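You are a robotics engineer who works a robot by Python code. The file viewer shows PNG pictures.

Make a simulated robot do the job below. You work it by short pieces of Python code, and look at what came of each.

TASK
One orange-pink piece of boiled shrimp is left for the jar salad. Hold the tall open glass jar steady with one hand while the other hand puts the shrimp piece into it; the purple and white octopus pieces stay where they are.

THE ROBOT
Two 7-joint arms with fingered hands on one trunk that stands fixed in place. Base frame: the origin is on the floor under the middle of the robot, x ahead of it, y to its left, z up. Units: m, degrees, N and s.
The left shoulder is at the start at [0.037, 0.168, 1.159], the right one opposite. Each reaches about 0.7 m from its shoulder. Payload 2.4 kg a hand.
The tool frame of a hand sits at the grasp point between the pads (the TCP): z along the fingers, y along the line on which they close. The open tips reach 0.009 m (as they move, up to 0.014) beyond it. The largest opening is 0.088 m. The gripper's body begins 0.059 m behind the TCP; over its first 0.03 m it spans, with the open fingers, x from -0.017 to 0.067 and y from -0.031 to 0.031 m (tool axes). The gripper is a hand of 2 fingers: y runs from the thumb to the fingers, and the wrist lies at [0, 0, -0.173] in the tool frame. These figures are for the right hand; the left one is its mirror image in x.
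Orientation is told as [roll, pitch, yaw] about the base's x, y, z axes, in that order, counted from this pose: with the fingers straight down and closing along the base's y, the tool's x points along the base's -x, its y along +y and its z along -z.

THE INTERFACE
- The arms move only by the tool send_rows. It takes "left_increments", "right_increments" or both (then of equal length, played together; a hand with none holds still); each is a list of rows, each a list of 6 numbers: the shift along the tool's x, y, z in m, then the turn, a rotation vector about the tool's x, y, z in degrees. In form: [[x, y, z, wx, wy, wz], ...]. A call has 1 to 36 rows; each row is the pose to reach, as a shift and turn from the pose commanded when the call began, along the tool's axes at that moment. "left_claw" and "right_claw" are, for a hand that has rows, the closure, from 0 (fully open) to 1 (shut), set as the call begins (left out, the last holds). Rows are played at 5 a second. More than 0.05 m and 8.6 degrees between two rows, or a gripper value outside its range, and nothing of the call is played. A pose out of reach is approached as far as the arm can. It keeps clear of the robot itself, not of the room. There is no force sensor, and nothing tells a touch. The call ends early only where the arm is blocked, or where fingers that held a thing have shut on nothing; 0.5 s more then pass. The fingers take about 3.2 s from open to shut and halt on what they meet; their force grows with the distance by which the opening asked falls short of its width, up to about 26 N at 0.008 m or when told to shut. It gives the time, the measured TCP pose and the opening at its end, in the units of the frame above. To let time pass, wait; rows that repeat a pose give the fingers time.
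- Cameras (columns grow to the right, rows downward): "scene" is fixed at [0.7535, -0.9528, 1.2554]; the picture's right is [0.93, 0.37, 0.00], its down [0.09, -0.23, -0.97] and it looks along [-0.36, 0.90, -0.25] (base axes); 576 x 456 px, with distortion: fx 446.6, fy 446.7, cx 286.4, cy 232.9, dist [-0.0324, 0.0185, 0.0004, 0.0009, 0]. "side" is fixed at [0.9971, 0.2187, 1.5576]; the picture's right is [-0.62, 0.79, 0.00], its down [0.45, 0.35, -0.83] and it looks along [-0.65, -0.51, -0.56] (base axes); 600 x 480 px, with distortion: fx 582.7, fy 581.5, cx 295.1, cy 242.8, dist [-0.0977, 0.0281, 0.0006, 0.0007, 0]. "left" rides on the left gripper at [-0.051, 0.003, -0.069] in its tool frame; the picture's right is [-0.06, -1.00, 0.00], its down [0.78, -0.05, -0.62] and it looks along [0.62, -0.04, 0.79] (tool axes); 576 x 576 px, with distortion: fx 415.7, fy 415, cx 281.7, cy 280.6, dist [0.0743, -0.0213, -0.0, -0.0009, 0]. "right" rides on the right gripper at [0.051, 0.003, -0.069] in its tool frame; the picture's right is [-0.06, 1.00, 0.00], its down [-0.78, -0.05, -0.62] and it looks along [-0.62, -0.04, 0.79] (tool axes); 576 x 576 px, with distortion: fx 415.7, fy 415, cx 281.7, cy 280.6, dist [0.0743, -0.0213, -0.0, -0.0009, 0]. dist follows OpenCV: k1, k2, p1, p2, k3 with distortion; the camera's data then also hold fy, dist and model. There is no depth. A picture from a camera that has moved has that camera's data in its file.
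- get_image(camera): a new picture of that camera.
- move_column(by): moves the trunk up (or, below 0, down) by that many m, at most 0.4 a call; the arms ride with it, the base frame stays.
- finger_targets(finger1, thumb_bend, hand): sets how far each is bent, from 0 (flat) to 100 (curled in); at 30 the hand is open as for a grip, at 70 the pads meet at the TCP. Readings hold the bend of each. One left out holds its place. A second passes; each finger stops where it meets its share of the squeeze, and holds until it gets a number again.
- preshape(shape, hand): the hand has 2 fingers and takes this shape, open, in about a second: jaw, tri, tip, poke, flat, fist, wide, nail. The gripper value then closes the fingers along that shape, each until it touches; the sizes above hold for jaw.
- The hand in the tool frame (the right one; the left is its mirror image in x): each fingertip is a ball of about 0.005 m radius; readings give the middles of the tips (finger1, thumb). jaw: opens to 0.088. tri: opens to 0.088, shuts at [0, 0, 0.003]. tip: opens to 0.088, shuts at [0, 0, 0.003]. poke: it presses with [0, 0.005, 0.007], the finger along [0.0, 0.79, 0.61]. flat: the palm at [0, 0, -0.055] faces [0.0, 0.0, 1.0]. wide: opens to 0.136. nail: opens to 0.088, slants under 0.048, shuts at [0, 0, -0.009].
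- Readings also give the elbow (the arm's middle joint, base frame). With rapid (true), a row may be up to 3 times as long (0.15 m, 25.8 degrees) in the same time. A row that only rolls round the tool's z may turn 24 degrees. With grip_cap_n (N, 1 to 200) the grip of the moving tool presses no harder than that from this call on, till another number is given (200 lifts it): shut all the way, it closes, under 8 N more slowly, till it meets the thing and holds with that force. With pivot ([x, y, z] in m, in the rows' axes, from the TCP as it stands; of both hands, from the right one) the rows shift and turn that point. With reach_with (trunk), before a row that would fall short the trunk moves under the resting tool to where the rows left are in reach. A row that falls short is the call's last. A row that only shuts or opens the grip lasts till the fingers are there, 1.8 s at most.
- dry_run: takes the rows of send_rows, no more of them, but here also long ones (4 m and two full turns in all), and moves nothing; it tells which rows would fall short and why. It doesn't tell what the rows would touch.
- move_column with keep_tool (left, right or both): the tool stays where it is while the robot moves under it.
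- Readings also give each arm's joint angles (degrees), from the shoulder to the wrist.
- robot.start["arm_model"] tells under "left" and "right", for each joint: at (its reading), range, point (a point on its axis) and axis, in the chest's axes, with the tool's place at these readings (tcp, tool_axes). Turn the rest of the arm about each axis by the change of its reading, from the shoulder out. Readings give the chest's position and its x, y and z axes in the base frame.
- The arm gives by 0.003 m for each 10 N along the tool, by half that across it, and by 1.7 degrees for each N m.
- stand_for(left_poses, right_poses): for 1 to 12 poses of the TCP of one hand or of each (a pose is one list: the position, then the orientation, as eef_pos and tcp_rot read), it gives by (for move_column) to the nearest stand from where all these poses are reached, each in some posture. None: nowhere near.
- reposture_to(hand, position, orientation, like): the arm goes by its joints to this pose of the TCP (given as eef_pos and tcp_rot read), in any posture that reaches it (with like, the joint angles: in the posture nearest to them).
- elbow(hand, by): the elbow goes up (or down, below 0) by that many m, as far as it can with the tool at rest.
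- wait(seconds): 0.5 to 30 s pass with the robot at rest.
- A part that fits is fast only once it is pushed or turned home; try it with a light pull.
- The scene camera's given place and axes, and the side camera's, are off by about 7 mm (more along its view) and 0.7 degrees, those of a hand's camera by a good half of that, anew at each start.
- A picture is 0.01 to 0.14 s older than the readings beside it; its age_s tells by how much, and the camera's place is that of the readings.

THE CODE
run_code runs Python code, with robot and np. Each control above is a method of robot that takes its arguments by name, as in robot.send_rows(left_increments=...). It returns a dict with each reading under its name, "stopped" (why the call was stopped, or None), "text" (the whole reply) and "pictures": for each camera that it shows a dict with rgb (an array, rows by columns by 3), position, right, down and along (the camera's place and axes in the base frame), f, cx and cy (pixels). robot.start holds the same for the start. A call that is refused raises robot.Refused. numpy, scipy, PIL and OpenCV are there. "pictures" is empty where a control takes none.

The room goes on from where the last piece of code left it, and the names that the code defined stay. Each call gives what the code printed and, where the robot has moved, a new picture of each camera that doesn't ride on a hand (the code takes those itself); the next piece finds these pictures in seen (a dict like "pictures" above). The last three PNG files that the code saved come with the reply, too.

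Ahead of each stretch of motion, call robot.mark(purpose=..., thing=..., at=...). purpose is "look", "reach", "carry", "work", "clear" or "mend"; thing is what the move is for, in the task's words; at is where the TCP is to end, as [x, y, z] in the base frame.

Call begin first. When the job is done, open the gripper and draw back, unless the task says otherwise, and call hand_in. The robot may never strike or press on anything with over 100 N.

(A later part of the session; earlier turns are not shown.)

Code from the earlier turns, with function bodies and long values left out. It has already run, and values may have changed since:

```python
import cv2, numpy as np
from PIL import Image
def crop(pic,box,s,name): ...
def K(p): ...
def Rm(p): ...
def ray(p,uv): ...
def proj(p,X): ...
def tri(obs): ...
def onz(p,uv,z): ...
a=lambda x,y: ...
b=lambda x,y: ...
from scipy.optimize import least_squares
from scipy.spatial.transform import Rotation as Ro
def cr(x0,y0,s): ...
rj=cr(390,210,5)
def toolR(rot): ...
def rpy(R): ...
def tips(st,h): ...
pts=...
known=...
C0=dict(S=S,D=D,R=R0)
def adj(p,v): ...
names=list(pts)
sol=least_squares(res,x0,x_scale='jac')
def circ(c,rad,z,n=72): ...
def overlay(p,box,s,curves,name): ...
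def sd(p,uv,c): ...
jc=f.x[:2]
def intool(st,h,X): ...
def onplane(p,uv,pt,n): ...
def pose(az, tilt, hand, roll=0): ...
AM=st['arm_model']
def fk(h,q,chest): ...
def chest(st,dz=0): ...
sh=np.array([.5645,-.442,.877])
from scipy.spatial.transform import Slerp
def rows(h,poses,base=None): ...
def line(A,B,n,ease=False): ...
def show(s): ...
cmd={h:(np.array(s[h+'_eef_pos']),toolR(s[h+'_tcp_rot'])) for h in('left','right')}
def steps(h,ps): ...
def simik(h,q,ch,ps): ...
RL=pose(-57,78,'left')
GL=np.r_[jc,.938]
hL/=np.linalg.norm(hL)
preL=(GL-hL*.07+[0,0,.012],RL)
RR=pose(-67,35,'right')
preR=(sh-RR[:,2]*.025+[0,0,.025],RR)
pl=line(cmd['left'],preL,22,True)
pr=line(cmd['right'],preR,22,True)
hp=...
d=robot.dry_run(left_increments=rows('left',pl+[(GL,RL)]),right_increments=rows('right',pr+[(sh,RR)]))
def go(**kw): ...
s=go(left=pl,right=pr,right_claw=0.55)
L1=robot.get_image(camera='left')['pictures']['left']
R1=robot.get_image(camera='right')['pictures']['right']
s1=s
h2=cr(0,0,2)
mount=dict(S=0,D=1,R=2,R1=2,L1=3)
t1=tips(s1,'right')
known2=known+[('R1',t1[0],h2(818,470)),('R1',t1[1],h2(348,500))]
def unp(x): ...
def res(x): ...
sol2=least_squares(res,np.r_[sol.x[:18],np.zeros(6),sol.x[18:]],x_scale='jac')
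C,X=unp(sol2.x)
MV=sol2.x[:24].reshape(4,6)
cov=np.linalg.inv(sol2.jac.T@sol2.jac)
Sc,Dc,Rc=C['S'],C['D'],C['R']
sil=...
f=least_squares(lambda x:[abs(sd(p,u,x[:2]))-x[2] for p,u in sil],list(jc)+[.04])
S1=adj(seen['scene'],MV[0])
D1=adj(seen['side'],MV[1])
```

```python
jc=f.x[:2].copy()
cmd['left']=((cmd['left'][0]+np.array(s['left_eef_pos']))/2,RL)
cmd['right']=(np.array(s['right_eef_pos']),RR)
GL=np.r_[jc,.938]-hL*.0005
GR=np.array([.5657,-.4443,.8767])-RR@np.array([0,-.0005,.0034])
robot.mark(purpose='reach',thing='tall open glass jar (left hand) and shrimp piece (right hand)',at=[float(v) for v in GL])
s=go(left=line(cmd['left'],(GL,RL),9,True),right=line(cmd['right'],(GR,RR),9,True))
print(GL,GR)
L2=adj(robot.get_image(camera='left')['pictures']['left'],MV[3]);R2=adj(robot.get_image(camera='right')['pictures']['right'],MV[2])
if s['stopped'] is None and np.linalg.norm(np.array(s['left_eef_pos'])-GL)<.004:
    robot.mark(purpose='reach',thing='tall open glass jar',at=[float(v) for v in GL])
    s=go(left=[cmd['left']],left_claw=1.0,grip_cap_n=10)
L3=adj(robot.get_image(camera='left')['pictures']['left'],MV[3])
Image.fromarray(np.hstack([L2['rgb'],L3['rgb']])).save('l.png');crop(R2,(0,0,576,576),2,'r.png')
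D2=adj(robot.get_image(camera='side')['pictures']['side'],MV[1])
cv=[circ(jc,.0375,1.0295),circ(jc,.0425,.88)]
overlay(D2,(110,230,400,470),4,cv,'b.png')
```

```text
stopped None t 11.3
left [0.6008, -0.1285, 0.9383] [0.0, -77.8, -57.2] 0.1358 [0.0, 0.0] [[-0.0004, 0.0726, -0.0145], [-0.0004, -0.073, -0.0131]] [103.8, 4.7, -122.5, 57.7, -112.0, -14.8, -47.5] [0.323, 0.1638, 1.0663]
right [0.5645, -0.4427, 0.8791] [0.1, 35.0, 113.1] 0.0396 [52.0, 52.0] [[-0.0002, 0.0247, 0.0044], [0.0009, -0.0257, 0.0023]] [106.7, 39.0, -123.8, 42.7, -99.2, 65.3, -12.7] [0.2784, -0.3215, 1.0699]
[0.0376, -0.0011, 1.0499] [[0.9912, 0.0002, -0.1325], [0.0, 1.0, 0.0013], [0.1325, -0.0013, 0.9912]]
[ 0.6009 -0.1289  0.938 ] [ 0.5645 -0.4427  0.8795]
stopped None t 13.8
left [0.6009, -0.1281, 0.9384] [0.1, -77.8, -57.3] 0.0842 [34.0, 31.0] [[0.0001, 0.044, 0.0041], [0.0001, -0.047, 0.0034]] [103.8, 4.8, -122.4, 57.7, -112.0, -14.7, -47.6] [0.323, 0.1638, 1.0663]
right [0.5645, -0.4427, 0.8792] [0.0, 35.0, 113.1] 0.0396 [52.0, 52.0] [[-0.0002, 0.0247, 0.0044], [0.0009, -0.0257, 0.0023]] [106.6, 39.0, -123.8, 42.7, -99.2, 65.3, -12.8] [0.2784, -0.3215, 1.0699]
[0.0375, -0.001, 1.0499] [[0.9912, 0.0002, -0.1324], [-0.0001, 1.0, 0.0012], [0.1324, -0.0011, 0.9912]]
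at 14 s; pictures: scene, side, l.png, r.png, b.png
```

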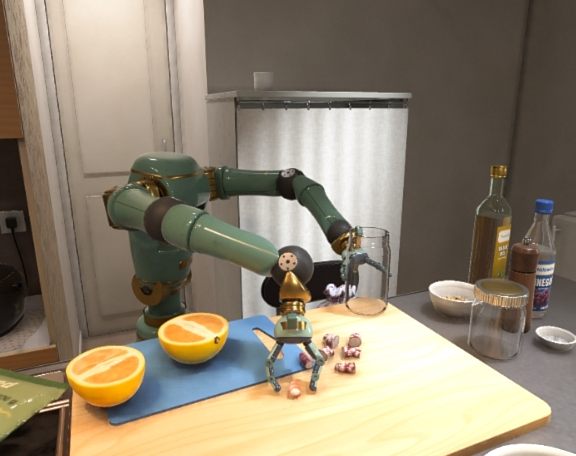

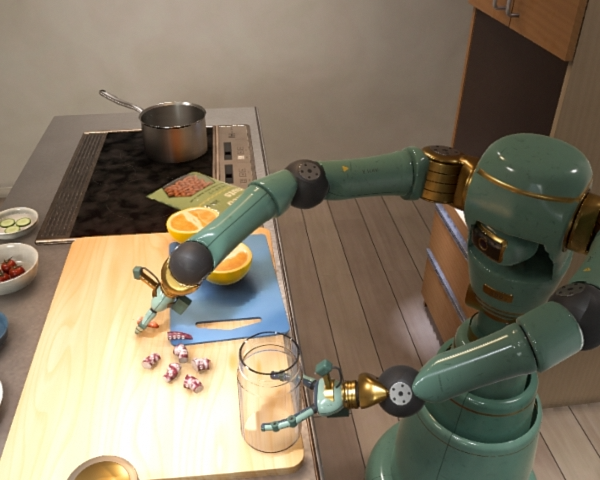

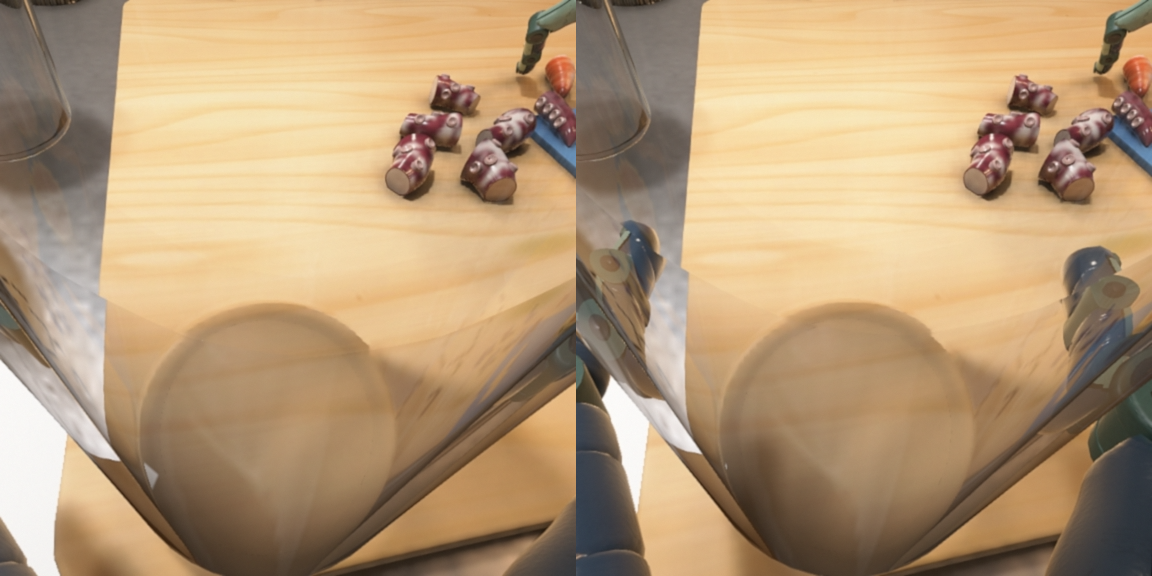

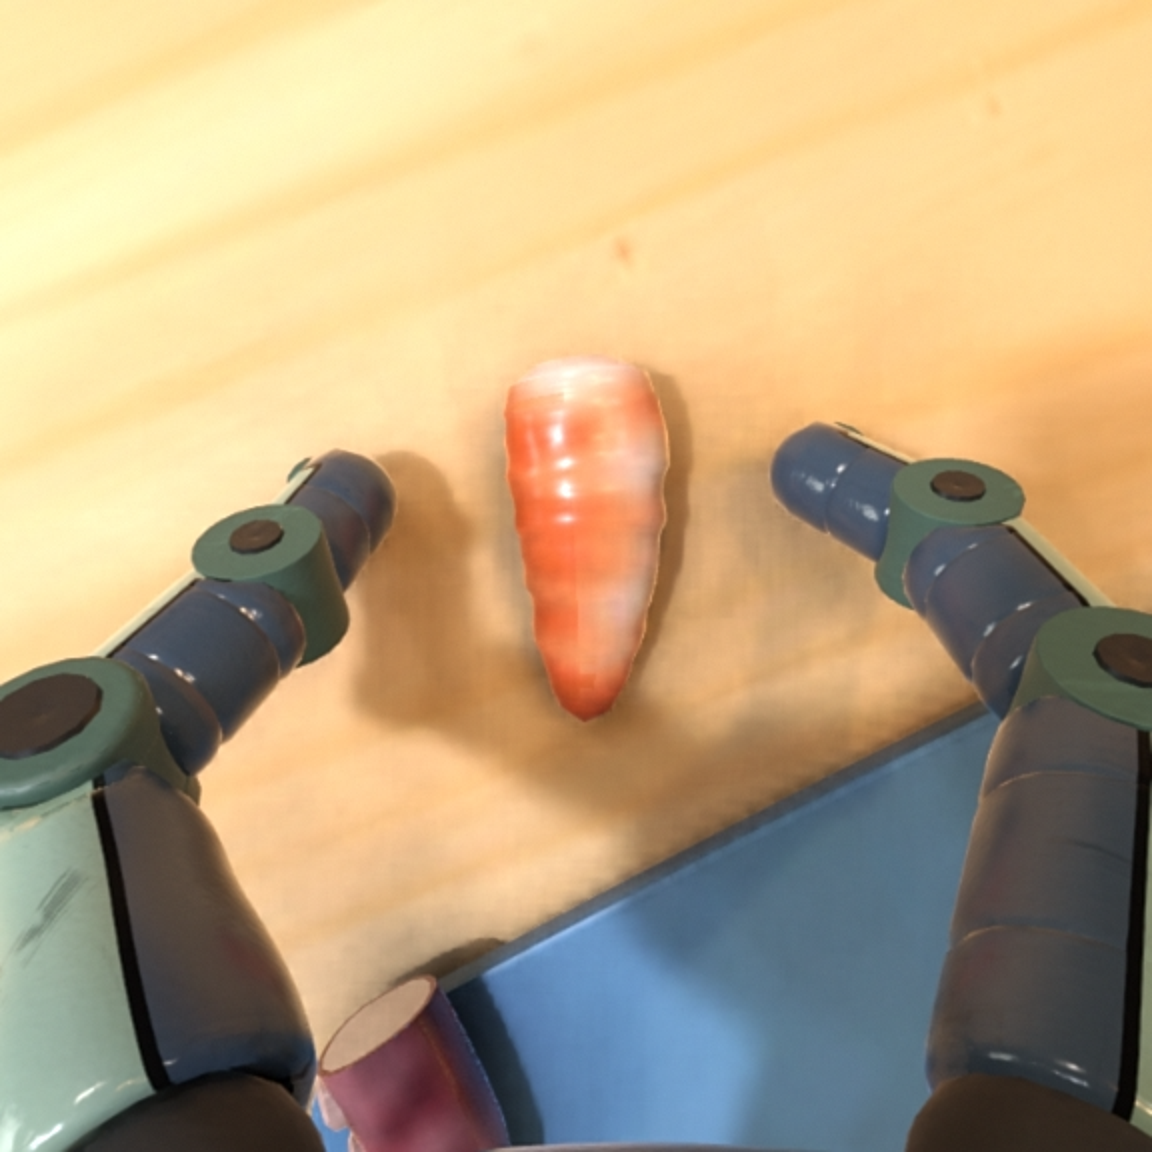

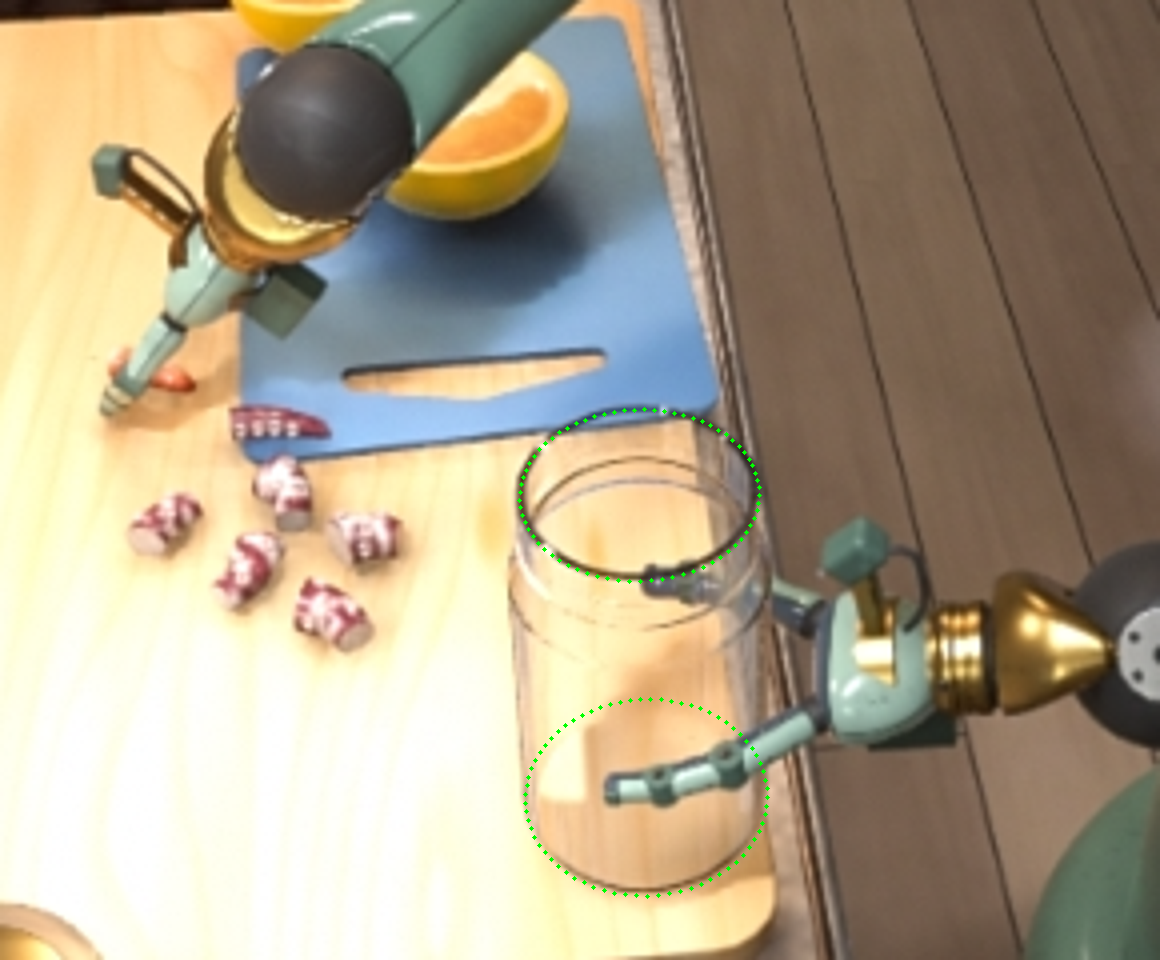

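```python
print(tri([(C['R1'],h2(605,221)),(R2,h2(623,250))]),tri([(C['R1'],h2(858,122)),(R2,h2(993,105))]),tips(s,'right'))
robot.mark(purpose='reach',thing='shrimp piece',at=[float(v) for v in GR])
s=go(right=[cmd['right']],right_claw=1.0,grip_cap_n=5)
R3=adj(robot.get_image(camera='right')['pictures']['right'],MV[2]);crop(R3,(0,0,576,576),2,'r.png')
S3=adj(robot.get_image(camera='scene')['pictures']['scene'],MV[0]);s3=s
overlay(S3,(245,310,345,410),10,[tips(s,'right')],'a.png')
```

```text
(array([ 0.5681, -0.4625,  0.8987]), [0.0005, 0.0005]) (array([ 0.5399, -0.4942,  0.877 ]), [0.0003, 0.0003]) [[ 0.5427 -0.4546  0.8755]
 [ 0.5889 -0.4345  0.8778]]
stopped None t 15.4
left [0.6007, -0.1281, 0.9384] [0.1, -77.8, -57.3] 0.0844 [34.0, 31.0] [[0.0004, 0.0451, 0.0038], [0.0001, -0.047, 0.0034]] [103.8, 4.8, -122.5, 57.7, -112.0, -14.8, -47.5] [0.323, 0.1638, 1.0663]
right [0.5644, -0.4427, 0.8792] [0.1, 35.0, 113.1] 0.0109 [65.0, 65.0] [[0.0002, 0.0113, 0.0033], [-0.0007, -0.0111, 0.0028]] [106.6, 39.0, -123.8, 42.6, -99.1, 65.3, -12.8] [0.2784, -0.3215, 1.0699]
[0.0375, -0.0009, 1.0499] [[0.9912, 0.0002, -0.1324], [0.0, 1.0, 0.001], [0.1324, -0.001, 0.9912]]
at 15 s; pictures: scene, side, r.png, a.png
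```

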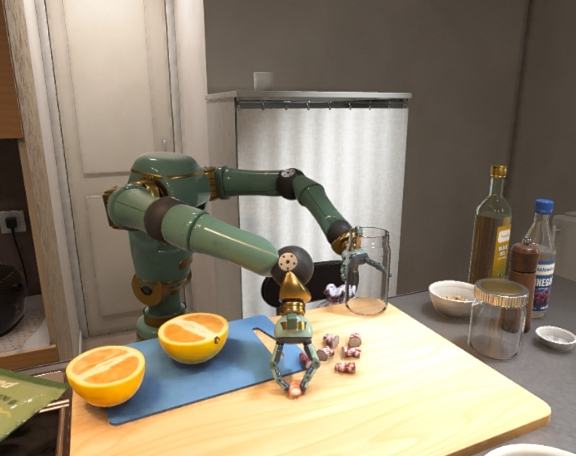

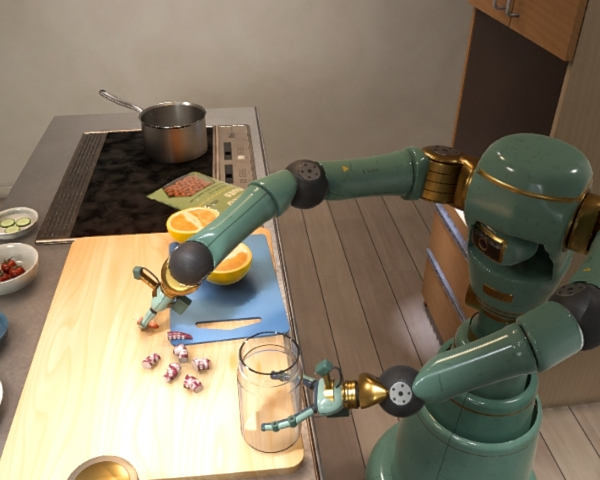

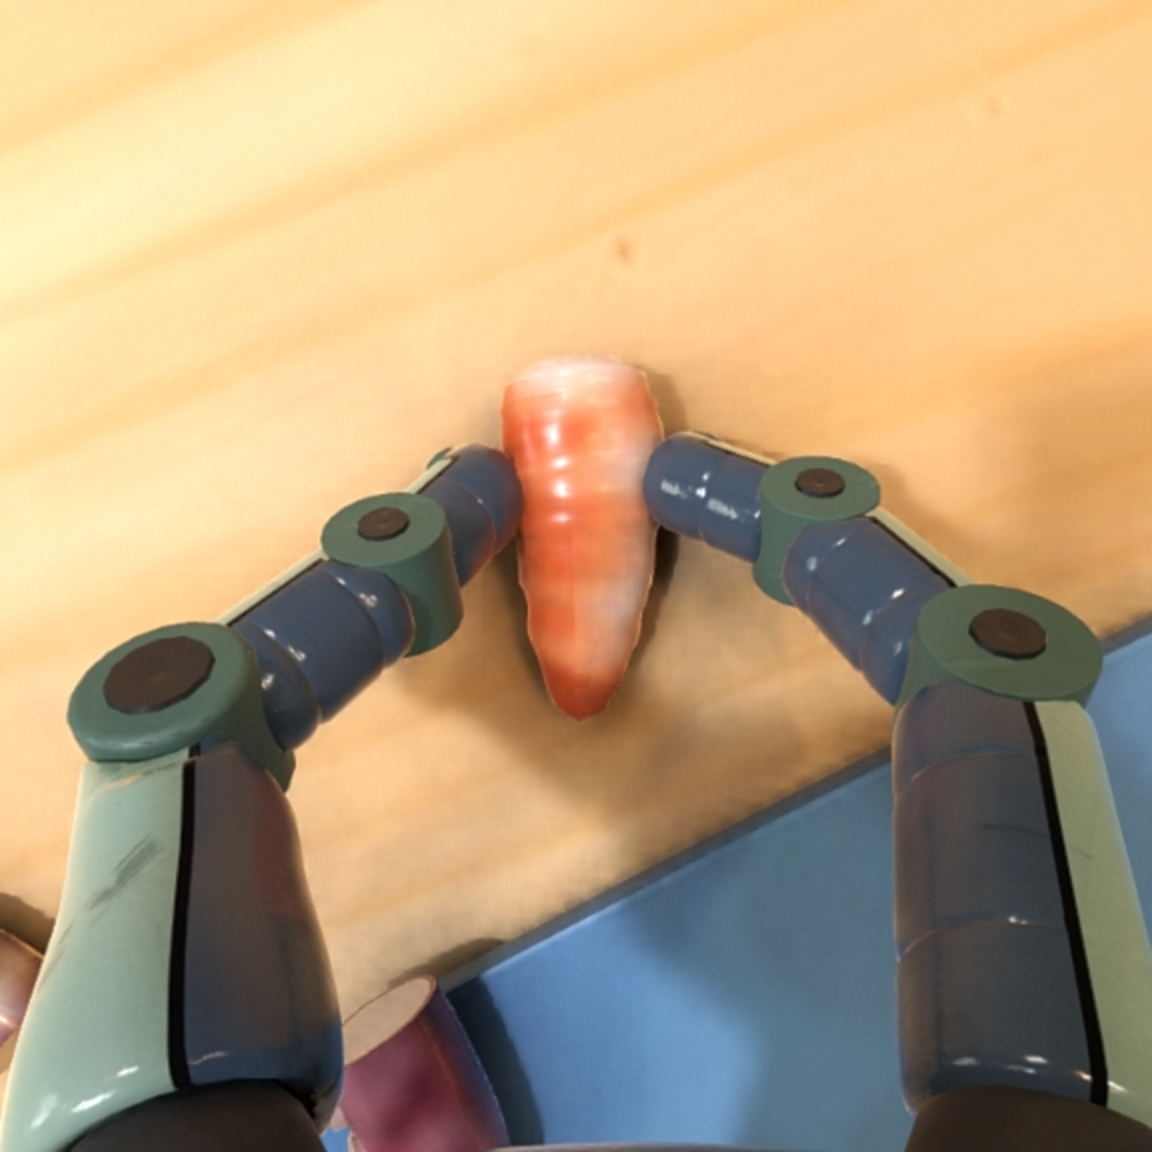

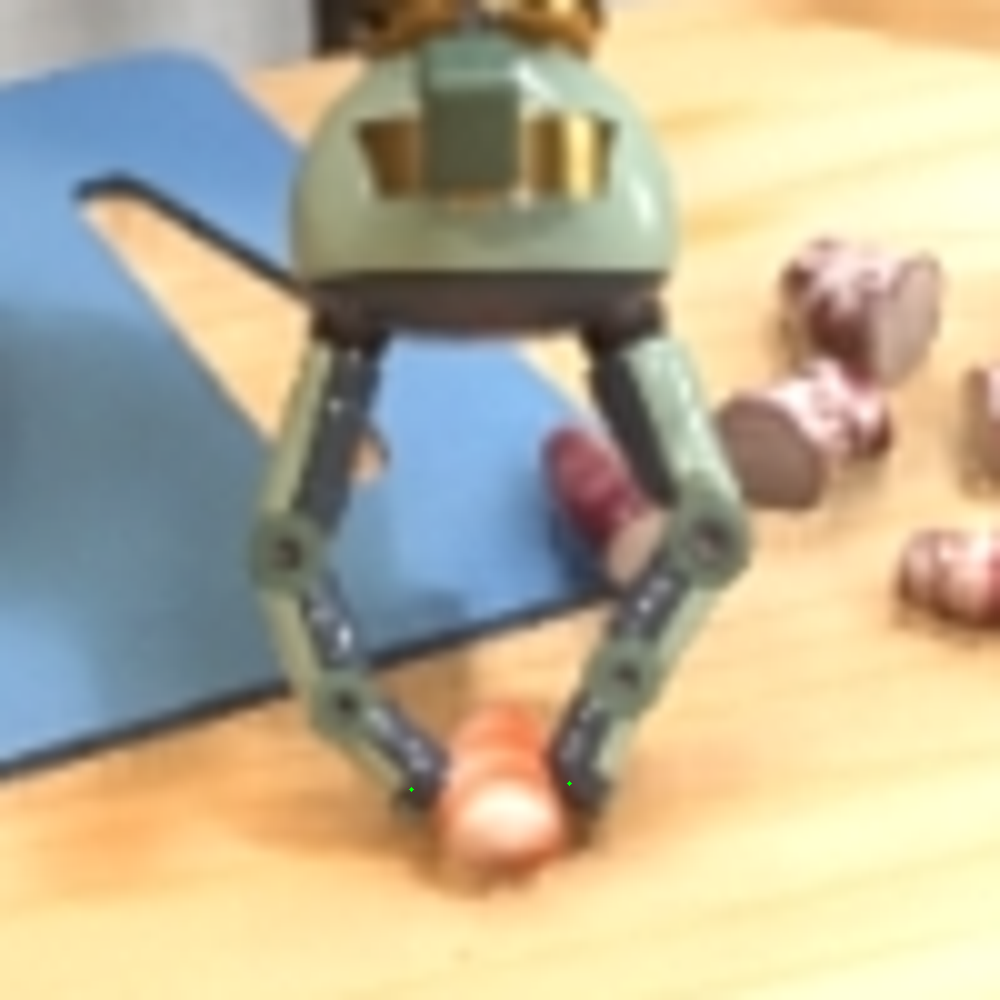

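```python
for n,u1,u2 in [('shr tip',(580,550),(586,720)),('oct corner1',(476,725),(434,977)),('oct corner2',(401,772),(323,1068)),('shr left',(524,345),(505,425)),('shr right',(636,352),(668,440))]:
    print(n,tri([(C['R1'],h2(*u1)),(R2,h2(*u2))]))
print('thick',tri([(R2,h2(577,365)),(Sc,a(175,913)),(Dc,b(90,152))]))
for u in[(250,555),(287,553),(308,715),(345,703),(420,790),(750,540),(708,540),(660,690),(625,675),(580,785),(293,220),(678,220)]:
    print(u,intool(s,'right',onplane(S3,cr(245,310,10)(*u),s['right_eef_pos'],RR[:,0])))
g=robot.get_image(camera='left');L4=adj(g['pictures']['left'],MV[3]);print(g['text'][:600])
crop(L4,(476,0,576,130),8,'l.png');crop(L3,(476,0,576,130),8,'a.png')
D3=adj(robot.get_image(camera='side')['pictures']['side'],MV[1]);overlay(D3,(125,290,185,345),14,[tips(s,'right')],'b.png')
```

```text
shr tip (array([ 0.5563, -0.4201,  0.8731]), [0.0007, 0.0007])
oct corner1 (array([ 0.5624, -0.3868,  0.8739]), [0.0006, 0.0006])
oct corner2 (array([ 0.5704, -0.3775,  0.8804]), [0.0009, 0.0009])
shr left (array([ 0.5768, -0.4486,  0.869 ]), [0.0006, 0.0006])
shr right (array([ 0.5588, -0.4518,  0.8807]), [0.0006, 0.0006])
thick (array([ 0.5709, -0.4562,  0.8783]), [0.0011, 0.0008, 0.0013])
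(250, 555) [-0.      0.0339 -0.0289]
(287, 553) [-0.      0.0286 -0.0291]
(308, 715) [-0.      0.0258 -0.0068]
(345, 703) [-0.      0.0205 -0.0084]
(420, 790) [-0.      0.0101  0.0035]
(750, 540) [ 0.0001 -0.0379 -0.0299]
(708, 540) [ 0.     -0.0319 -0.03  ]
(660, 690) [ 0.     -0.0243 -0.0095]
(625, 675) [ 0.     -0.0194 -0.0116]
(580, 785) [ 0.     -0.0126  0.0032]
(293, 220) [-0.      0.0274 -0.0762]
(678, 220) [ 0.     -0.0292 -0.0755]
taken
at 15 s; pictures: l.png, a.png, b.png
```

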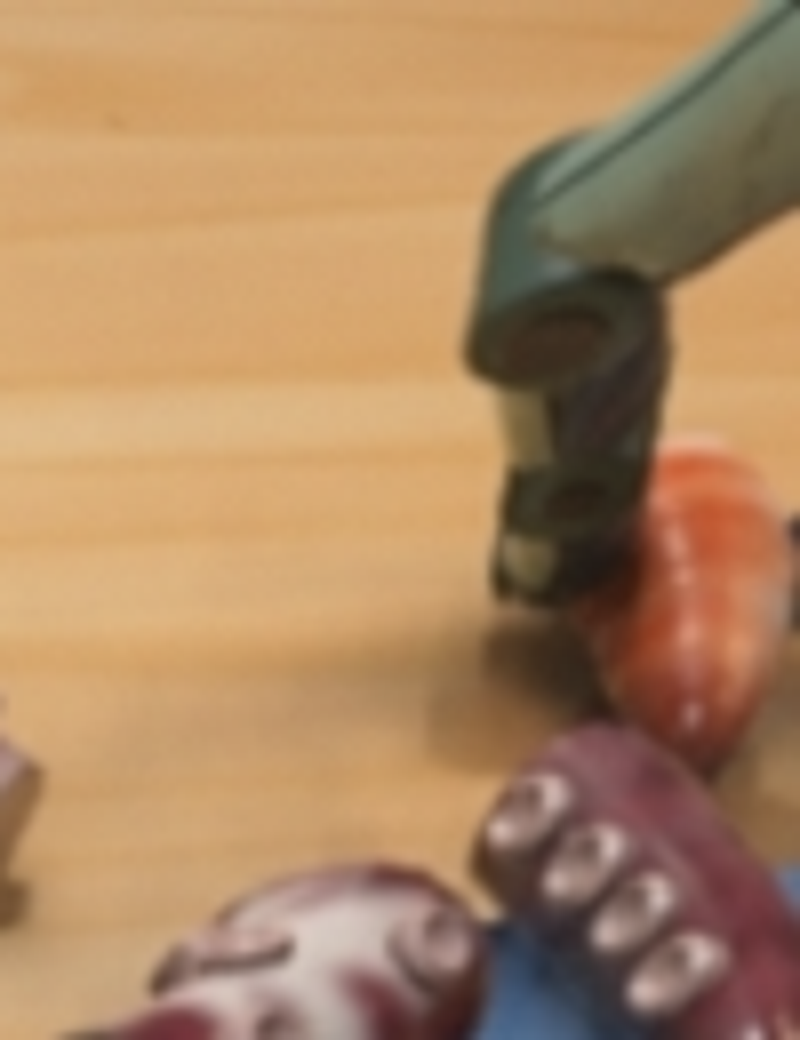

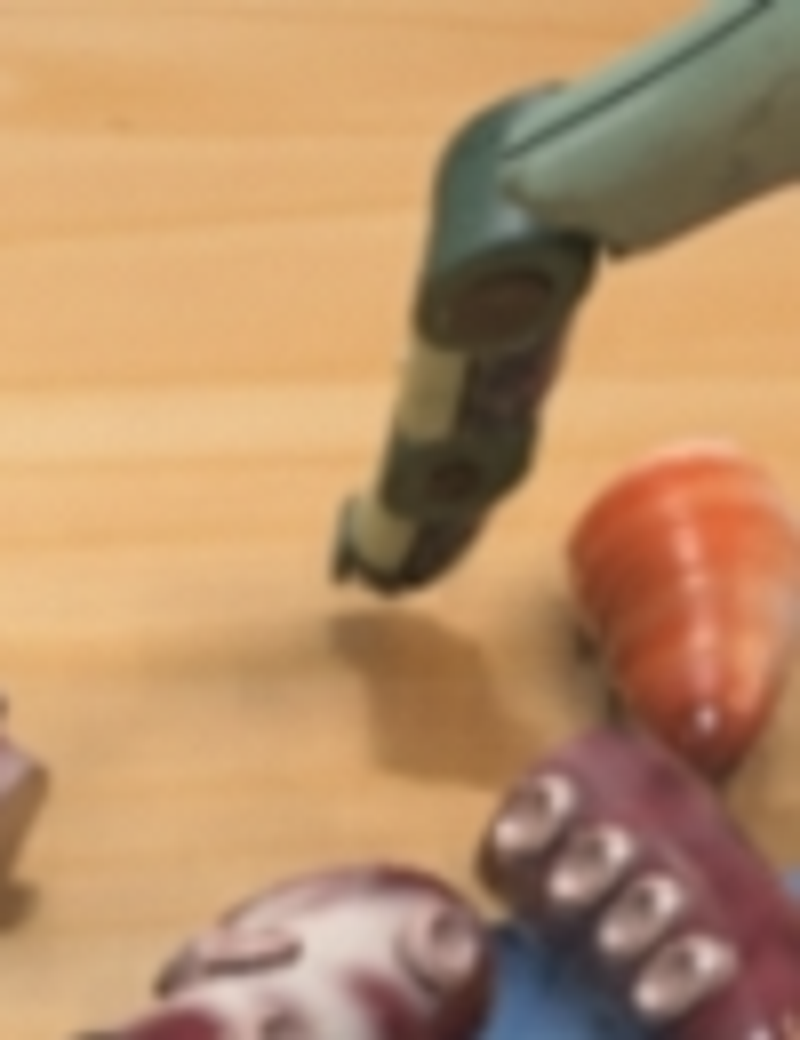

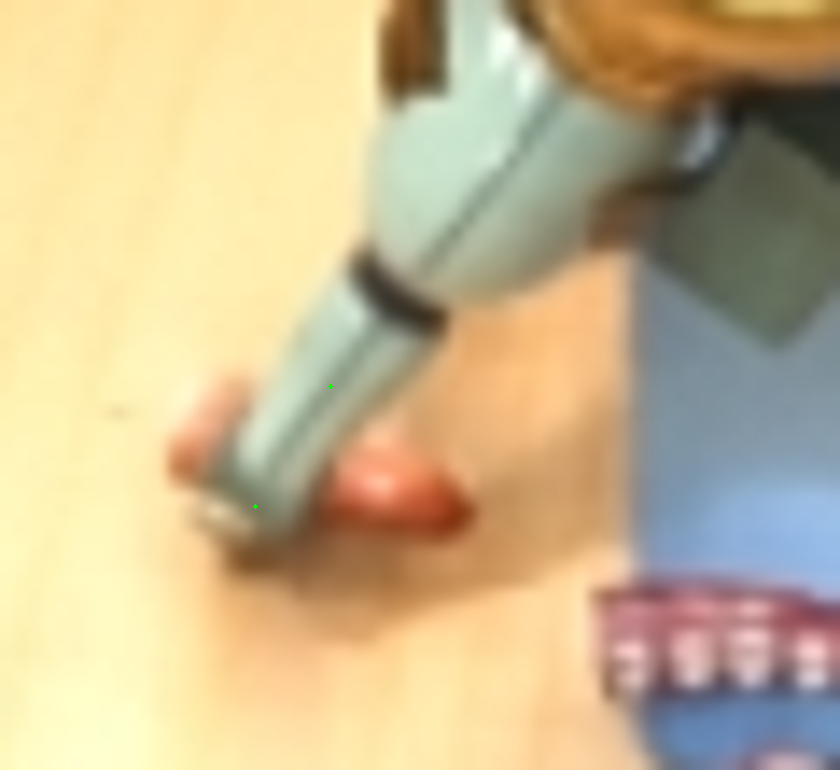

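```python
RJ=pose(-18,28,'right');hJ=np.r_[RJ[:2,2],0];hJ/=np.linalg.norm(hJ)
rel=np.r_[jc,1.026]+hJ*.002
hov=rel+[0,0,.034]
def bez(ps,Ra,Rb,n,r0=0.,r1=1.):
    sl=Slerp([0,1],Ro.from_matrix([Ra,Rb]));o=[]
    for i in range(1,n+1):
        t=i/n;t=t*t*(3-2*t)
        q=[np.array(p,float) for p in ps]
        while len(q)>1:q=[u*(1-t)+v*t for u,v in zip(q,q[1:])]
        o.append((q[0],sl(np.clip((t-r0)/(r1-r0),0,1)).as_matrix()))
    return o
pc=bez([GR,GR+[0,0,.15],hov+[-.025,-.16,.035],hov],RR,RJ,22,.08,.97)
print(steps('right',pc));print([(round(float(np.linalg.norm(p[:2]-jc)),3),round(float(p[2]),3)) for p,R in pc])
d=robot.dry_run(right_increments=rows('right',pc+[(rel,RJ)]));print(d['text'])
assert d['text'].startswith('every row')
robot.mark(purpose='carry',thing='shrimp piece',at=[float(v) for v in rel])
s=go(right=pc)
R4=adj(robot.get_image(camera='right')['pictures']['right'],MV[2])
overlay(R4,(0,0,576,576),2,[circ(jc,.0375,1.0295),[np.r_[jc,1.0295]]],'r.png')
D4=adj(robot.get_image(camera='side')['pictures']['side'],MV[1]);overlay(D4,(200,250,380,470),5,cv,'b.png')
S4=adj(robot.get_image(camera='scene')['pictures']['scene'],MV[0]);overlay(S4,(310,160,430,330),6,cv,'a.png')
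print(hov)
```

```text
(np.float64(0.027820612600420867), np.float64(3.779160605603261))
[(0.316, 0.882), (0.315, 0.89), (0.314, 0.902), (0.312, 0.917), (0.308, 0.934), (0.301, 0.953), (0.291, 0.972), (0.278, 0.991), (0.261, 1.009), (0.241, 1.025), (0.219, 1.039), (0.194, 1.05), (0.167, 1.059), (0.14, 1.065), (0.113, 1.068), (0.087, 1.069), (0.063, 1.069), (0.042, 1.067), (0.025, 1.065), (0.012, 1.062), (0.004, 1.061), (0.002, 1.06)]
every row is in reach
right fingertips at the last pose, as now bent (base frame): [[0.601, -0.141, 1.023], [0.608, -0.12, 1.024]]
stopped stopped in row 6 (right hand): the held thing left the tool; the commanded pose is now the measured one t 16.9
left [0.6007, -0.1281, 0.9384] [0.1, -77.8, -57.3] 0.0837 [34.0, 31.0] [[0.0001, 0.0448, 0.004], [0.0001, -0.047, 0.0034]] [103.8, 4.7, -122.5, 57.7, -112.0, -14.8, -47.4] [0.323, 0.1638, 1.0663]
right [0.5661, -0.4327, 0.942] [0.1, 34.6, 117.0] 0.0 [71.0, 70.0] [[0.0004, 0.0031, 0.0028], [-0.0007, -0.0045, 0.0029]] [115.2, 40.8, -122.4, 47.7, -99.1, 71.3, -17.8] [0.2674, -0.3262, 1.1021]
[0.0374, -0.0009, 1.0499] [[0.9912, 0.0002, -0.1323], [0.0, 1.0, 0.0011], [0.1323, -0.001, 0.9912]]
[ 0.6031 -0.1299  1.06  ]
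at 17 s; pictures: scene, side, r.png, b.png, a.png
```

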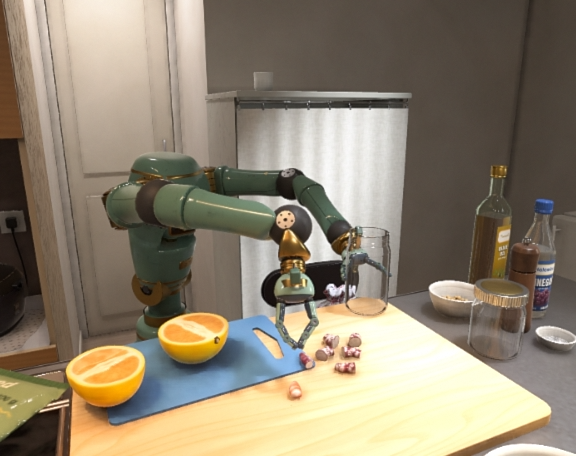

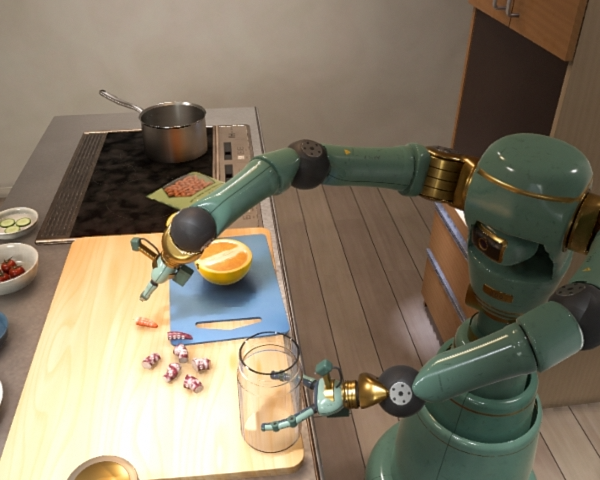

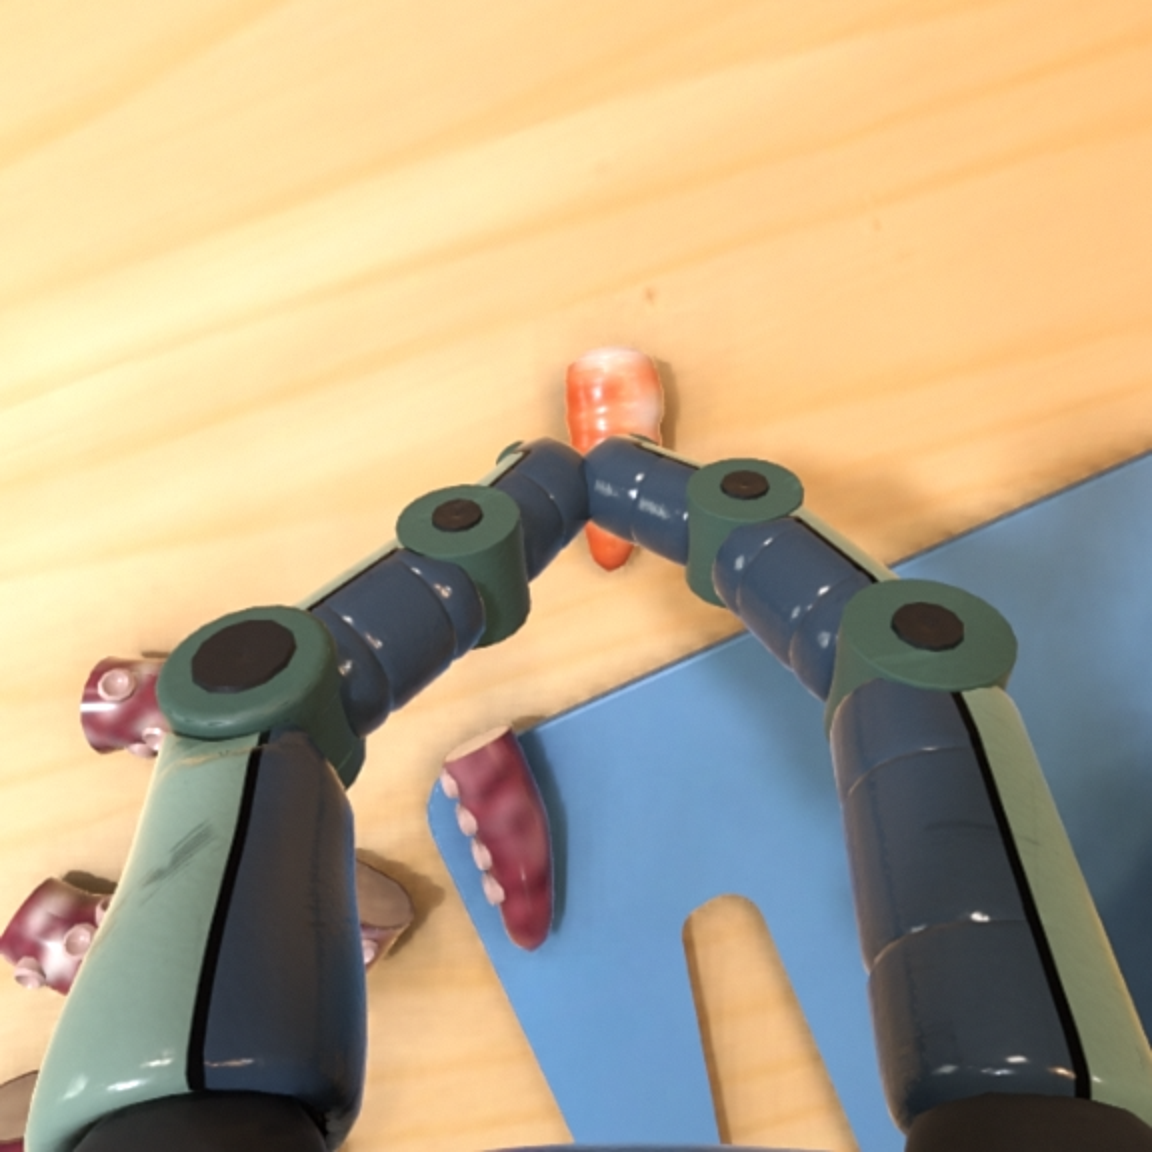

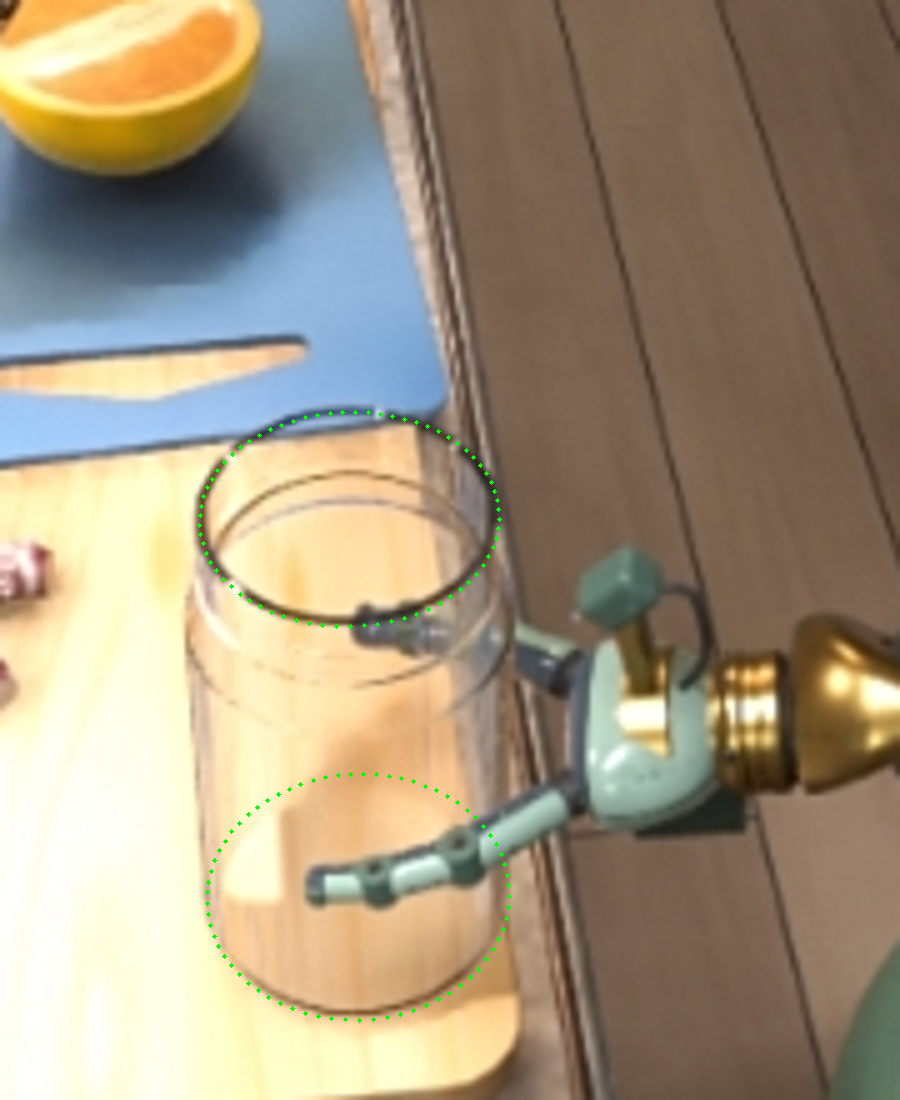

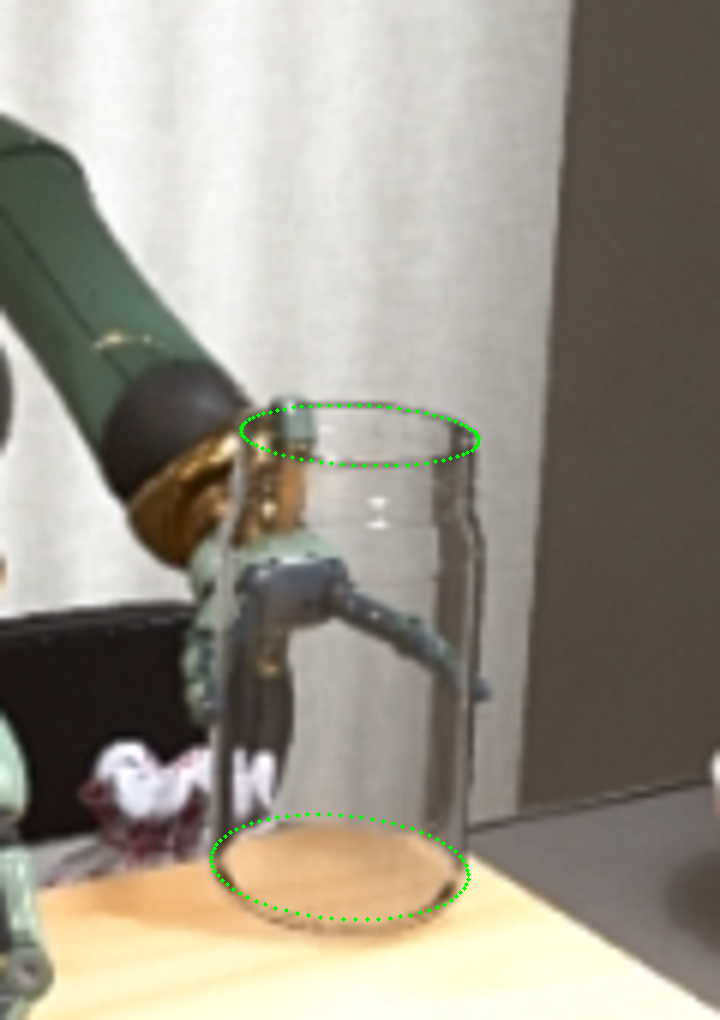

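```python
for u in[(567,385),(661,385),(568,410),(663,410),(572,440),(660,435),(612,570),(612,347)]:print(u,onz(R4,h2(*u),.874))
print('speck',onz(R4,h2(650,295),.869),onz(R2,h2(623,250),.869),onz(C['R1'],h2(605,221),.869))
print('old',[onz(R2,h2(*u),.874) for u in[(505,425),(668,440),(586,720),(577,357)]])
print('speck z',tri([(R2,h2(623,250)),(S3,cr(245,310,10)(465,953))]))
L5=adj(robot.get_image(camera='left')['pictures']['left'],MV[3])
ims=[]
for p,c in[(D4,(147,322)),(S4,(294,390)),(L5,(552,76)),(Dc,(147,322)),(Rc,(191,264)),(C['L1'],(526,54))]:
    ims.append(np.array(Image.fromarray(p['rgb']).crop((c[0]-24,c[1]-24,c[0]+24,c[1]+24)).resize((432,432),Image.LANCZOS)))
Image.fromarray(np.vstack([np.hstack(ims[:3]),np.hstack(ims[3:])])).save('a.png')
```

```text
(567, 385) [ 0.5786 -0.449   0.874 ]
(661, 385) [ 0.5629 -0.4559  0.874 ]
(568, 410) [ 0.5766 -0.445   0.874 ]
(663, 410) [ 0.5607 -0.452   0.874 ]
(572, 440) [ 0.5737 -0.4403  0.874 ]
(660, 435) [ 0.5593 -0.4476  0.874 ]
(612, 570) [ 0.5571 -0.4213  0.874 ]
(612, 347) [ 0.5739 -0.4586  0.874 ]
speck [ 0.5716 -0.4709  0.869 ] [ 0.5702 -0.4716  0.869 ] [ 0.5717 -0.4716  0.869 ]
old [array([ 0.5755, -0.4484,  0.874 ]), array([ 0.5581, -0.4529,  0.874 ]), array([ 0.5557, -0.4206,  0.874 ]), array([ 0.5706, -0.458 ,  0.874 ])]
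speck z (array([ 0.5708, -0.4713,  0.8692]), [0.0007, 0.0007])
at 17 s; pictures: a.png
```

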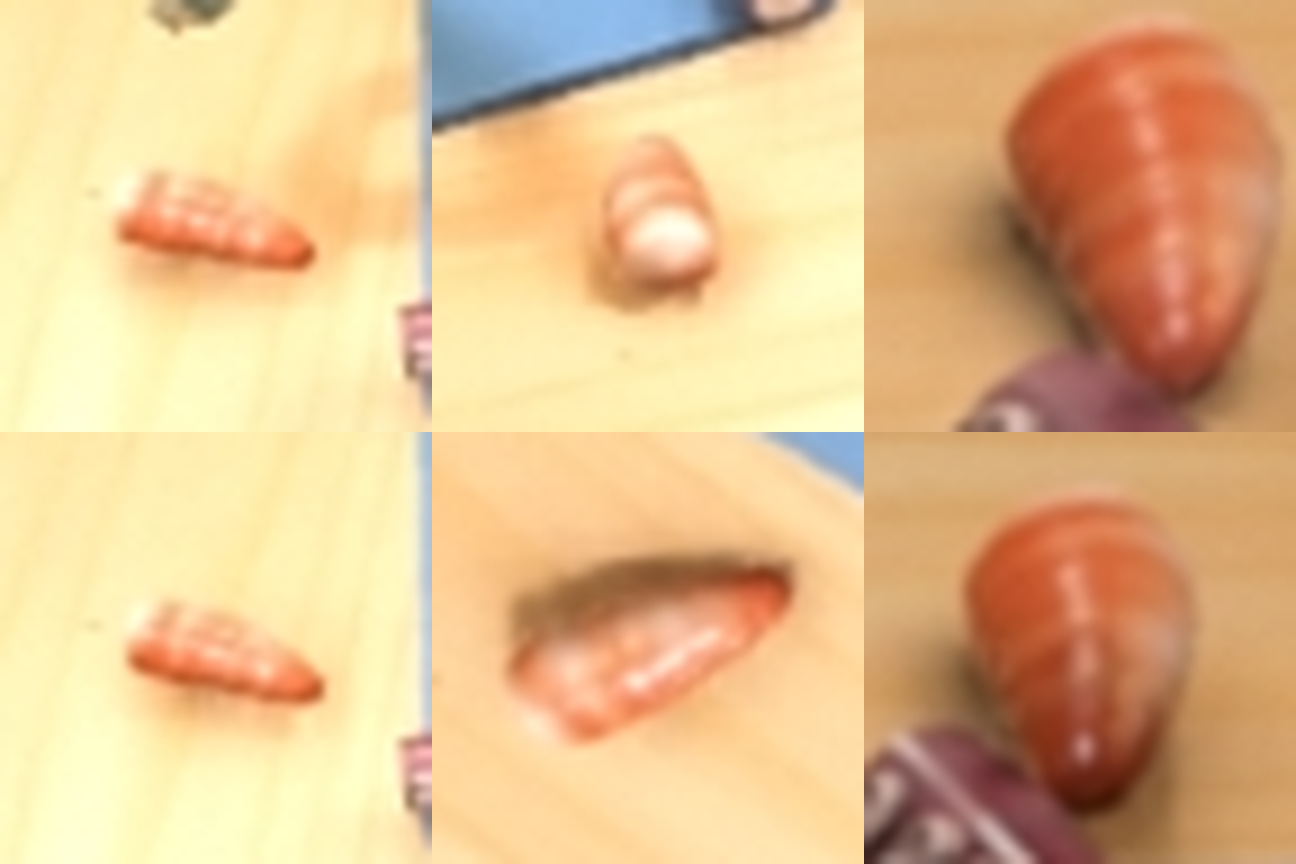

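```python
cmd['right']=(np.array(s['right_eef_pos']),toolR(s['right_tcp_rot']))
RR=pose(-66,34,'right')
GR=np.array([.5688,-.4497,.8742])-RR@np.array([0,-.0005,.0032])
pd_=line(cmd['right'],(GR,RR),10,True)
d=robot.dry_run(right_increments=rows('right',pd_));print(d['text'],GR)
print(robot.dry_run(right_increments=[[0,0,0,0,0,0]])['text'],tips(s,'right'))
assert d['text'].startswith('every row')
robot.mark(purpose='mend',thing='shrimp piece',at=[float(v) for v in GR])
s=go(right=pd_,right_claw=0.64)
print(tips(s,'right'))
R5=adj(robot.get_image(camera='right')['pictures']['right'],MV[2]);crop(R5,(100,80,480,400),3,'r.png')
L6=adj(robot.get_image(camera='left')['pictures']['left'],MV[3]);crop(L6,(476,20,576,120),8,'l.png')
S5=adj(robot.get_image(camera='scene')['pictures']['scene'],MV[0]);overlay(S5,(245,340,345,420),10,[tips(s,'right')],'a.png')
```

```text
every row is in reach
right fingertips at the last pose, as now bent (base frame): [[0.565, -0.45, 0.875], [0.571, -0.447, 0.875]] [ 0.5676 -0.4483  0.8769]
every row is in reach
right fingertips at the last pose, as now bent (base frame): [[0.563, -0.435, 0.94], [0.57, -0.431, 0.94]] [[ 0.5642 -0.4358  0.9399]
 [ 0.5706 -0.4316  0.9392]]
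stopped None t 19.9
left [0.6009, -0.1282, 0.9384] [0.1, -77.8, -57.3] 0.0827 [35.0, 32.0] [[0.0001, 0.0448, 0.004], [0.0002, -0.0471, 0.0038]] [103.8, 4.7, -122.5, 57.7, -112.0, -14.8, -47.5] [0.323, 0.1638, 1.0663]
right [0.5677, -0.4483, 0.8778] [0.0, 34.0, 114.2] 0.0323 [56.0, 55.0] [[-0.0005, 0.0218, 0.0027], [-0.0006, -0.0216, 0.0033]] [104.8, 38.2, -121.5, 38.6, -98.1, 64.8, -17.1] [0.2782, -0.3175, 1.0611]
[0.0376, -0.001, 1.05] [[0.9912, 0.0001, -0.1325], [0.0, 1.0, 0.0011], [0.1325, -0.0011, 0.9912]]
[[ 0.5483 -0.4582  0.8753]
 [ 0.588  -0.4407  0.8747]]
at 20 s; pictures: scene, side, r.png, l.png, a.png
```

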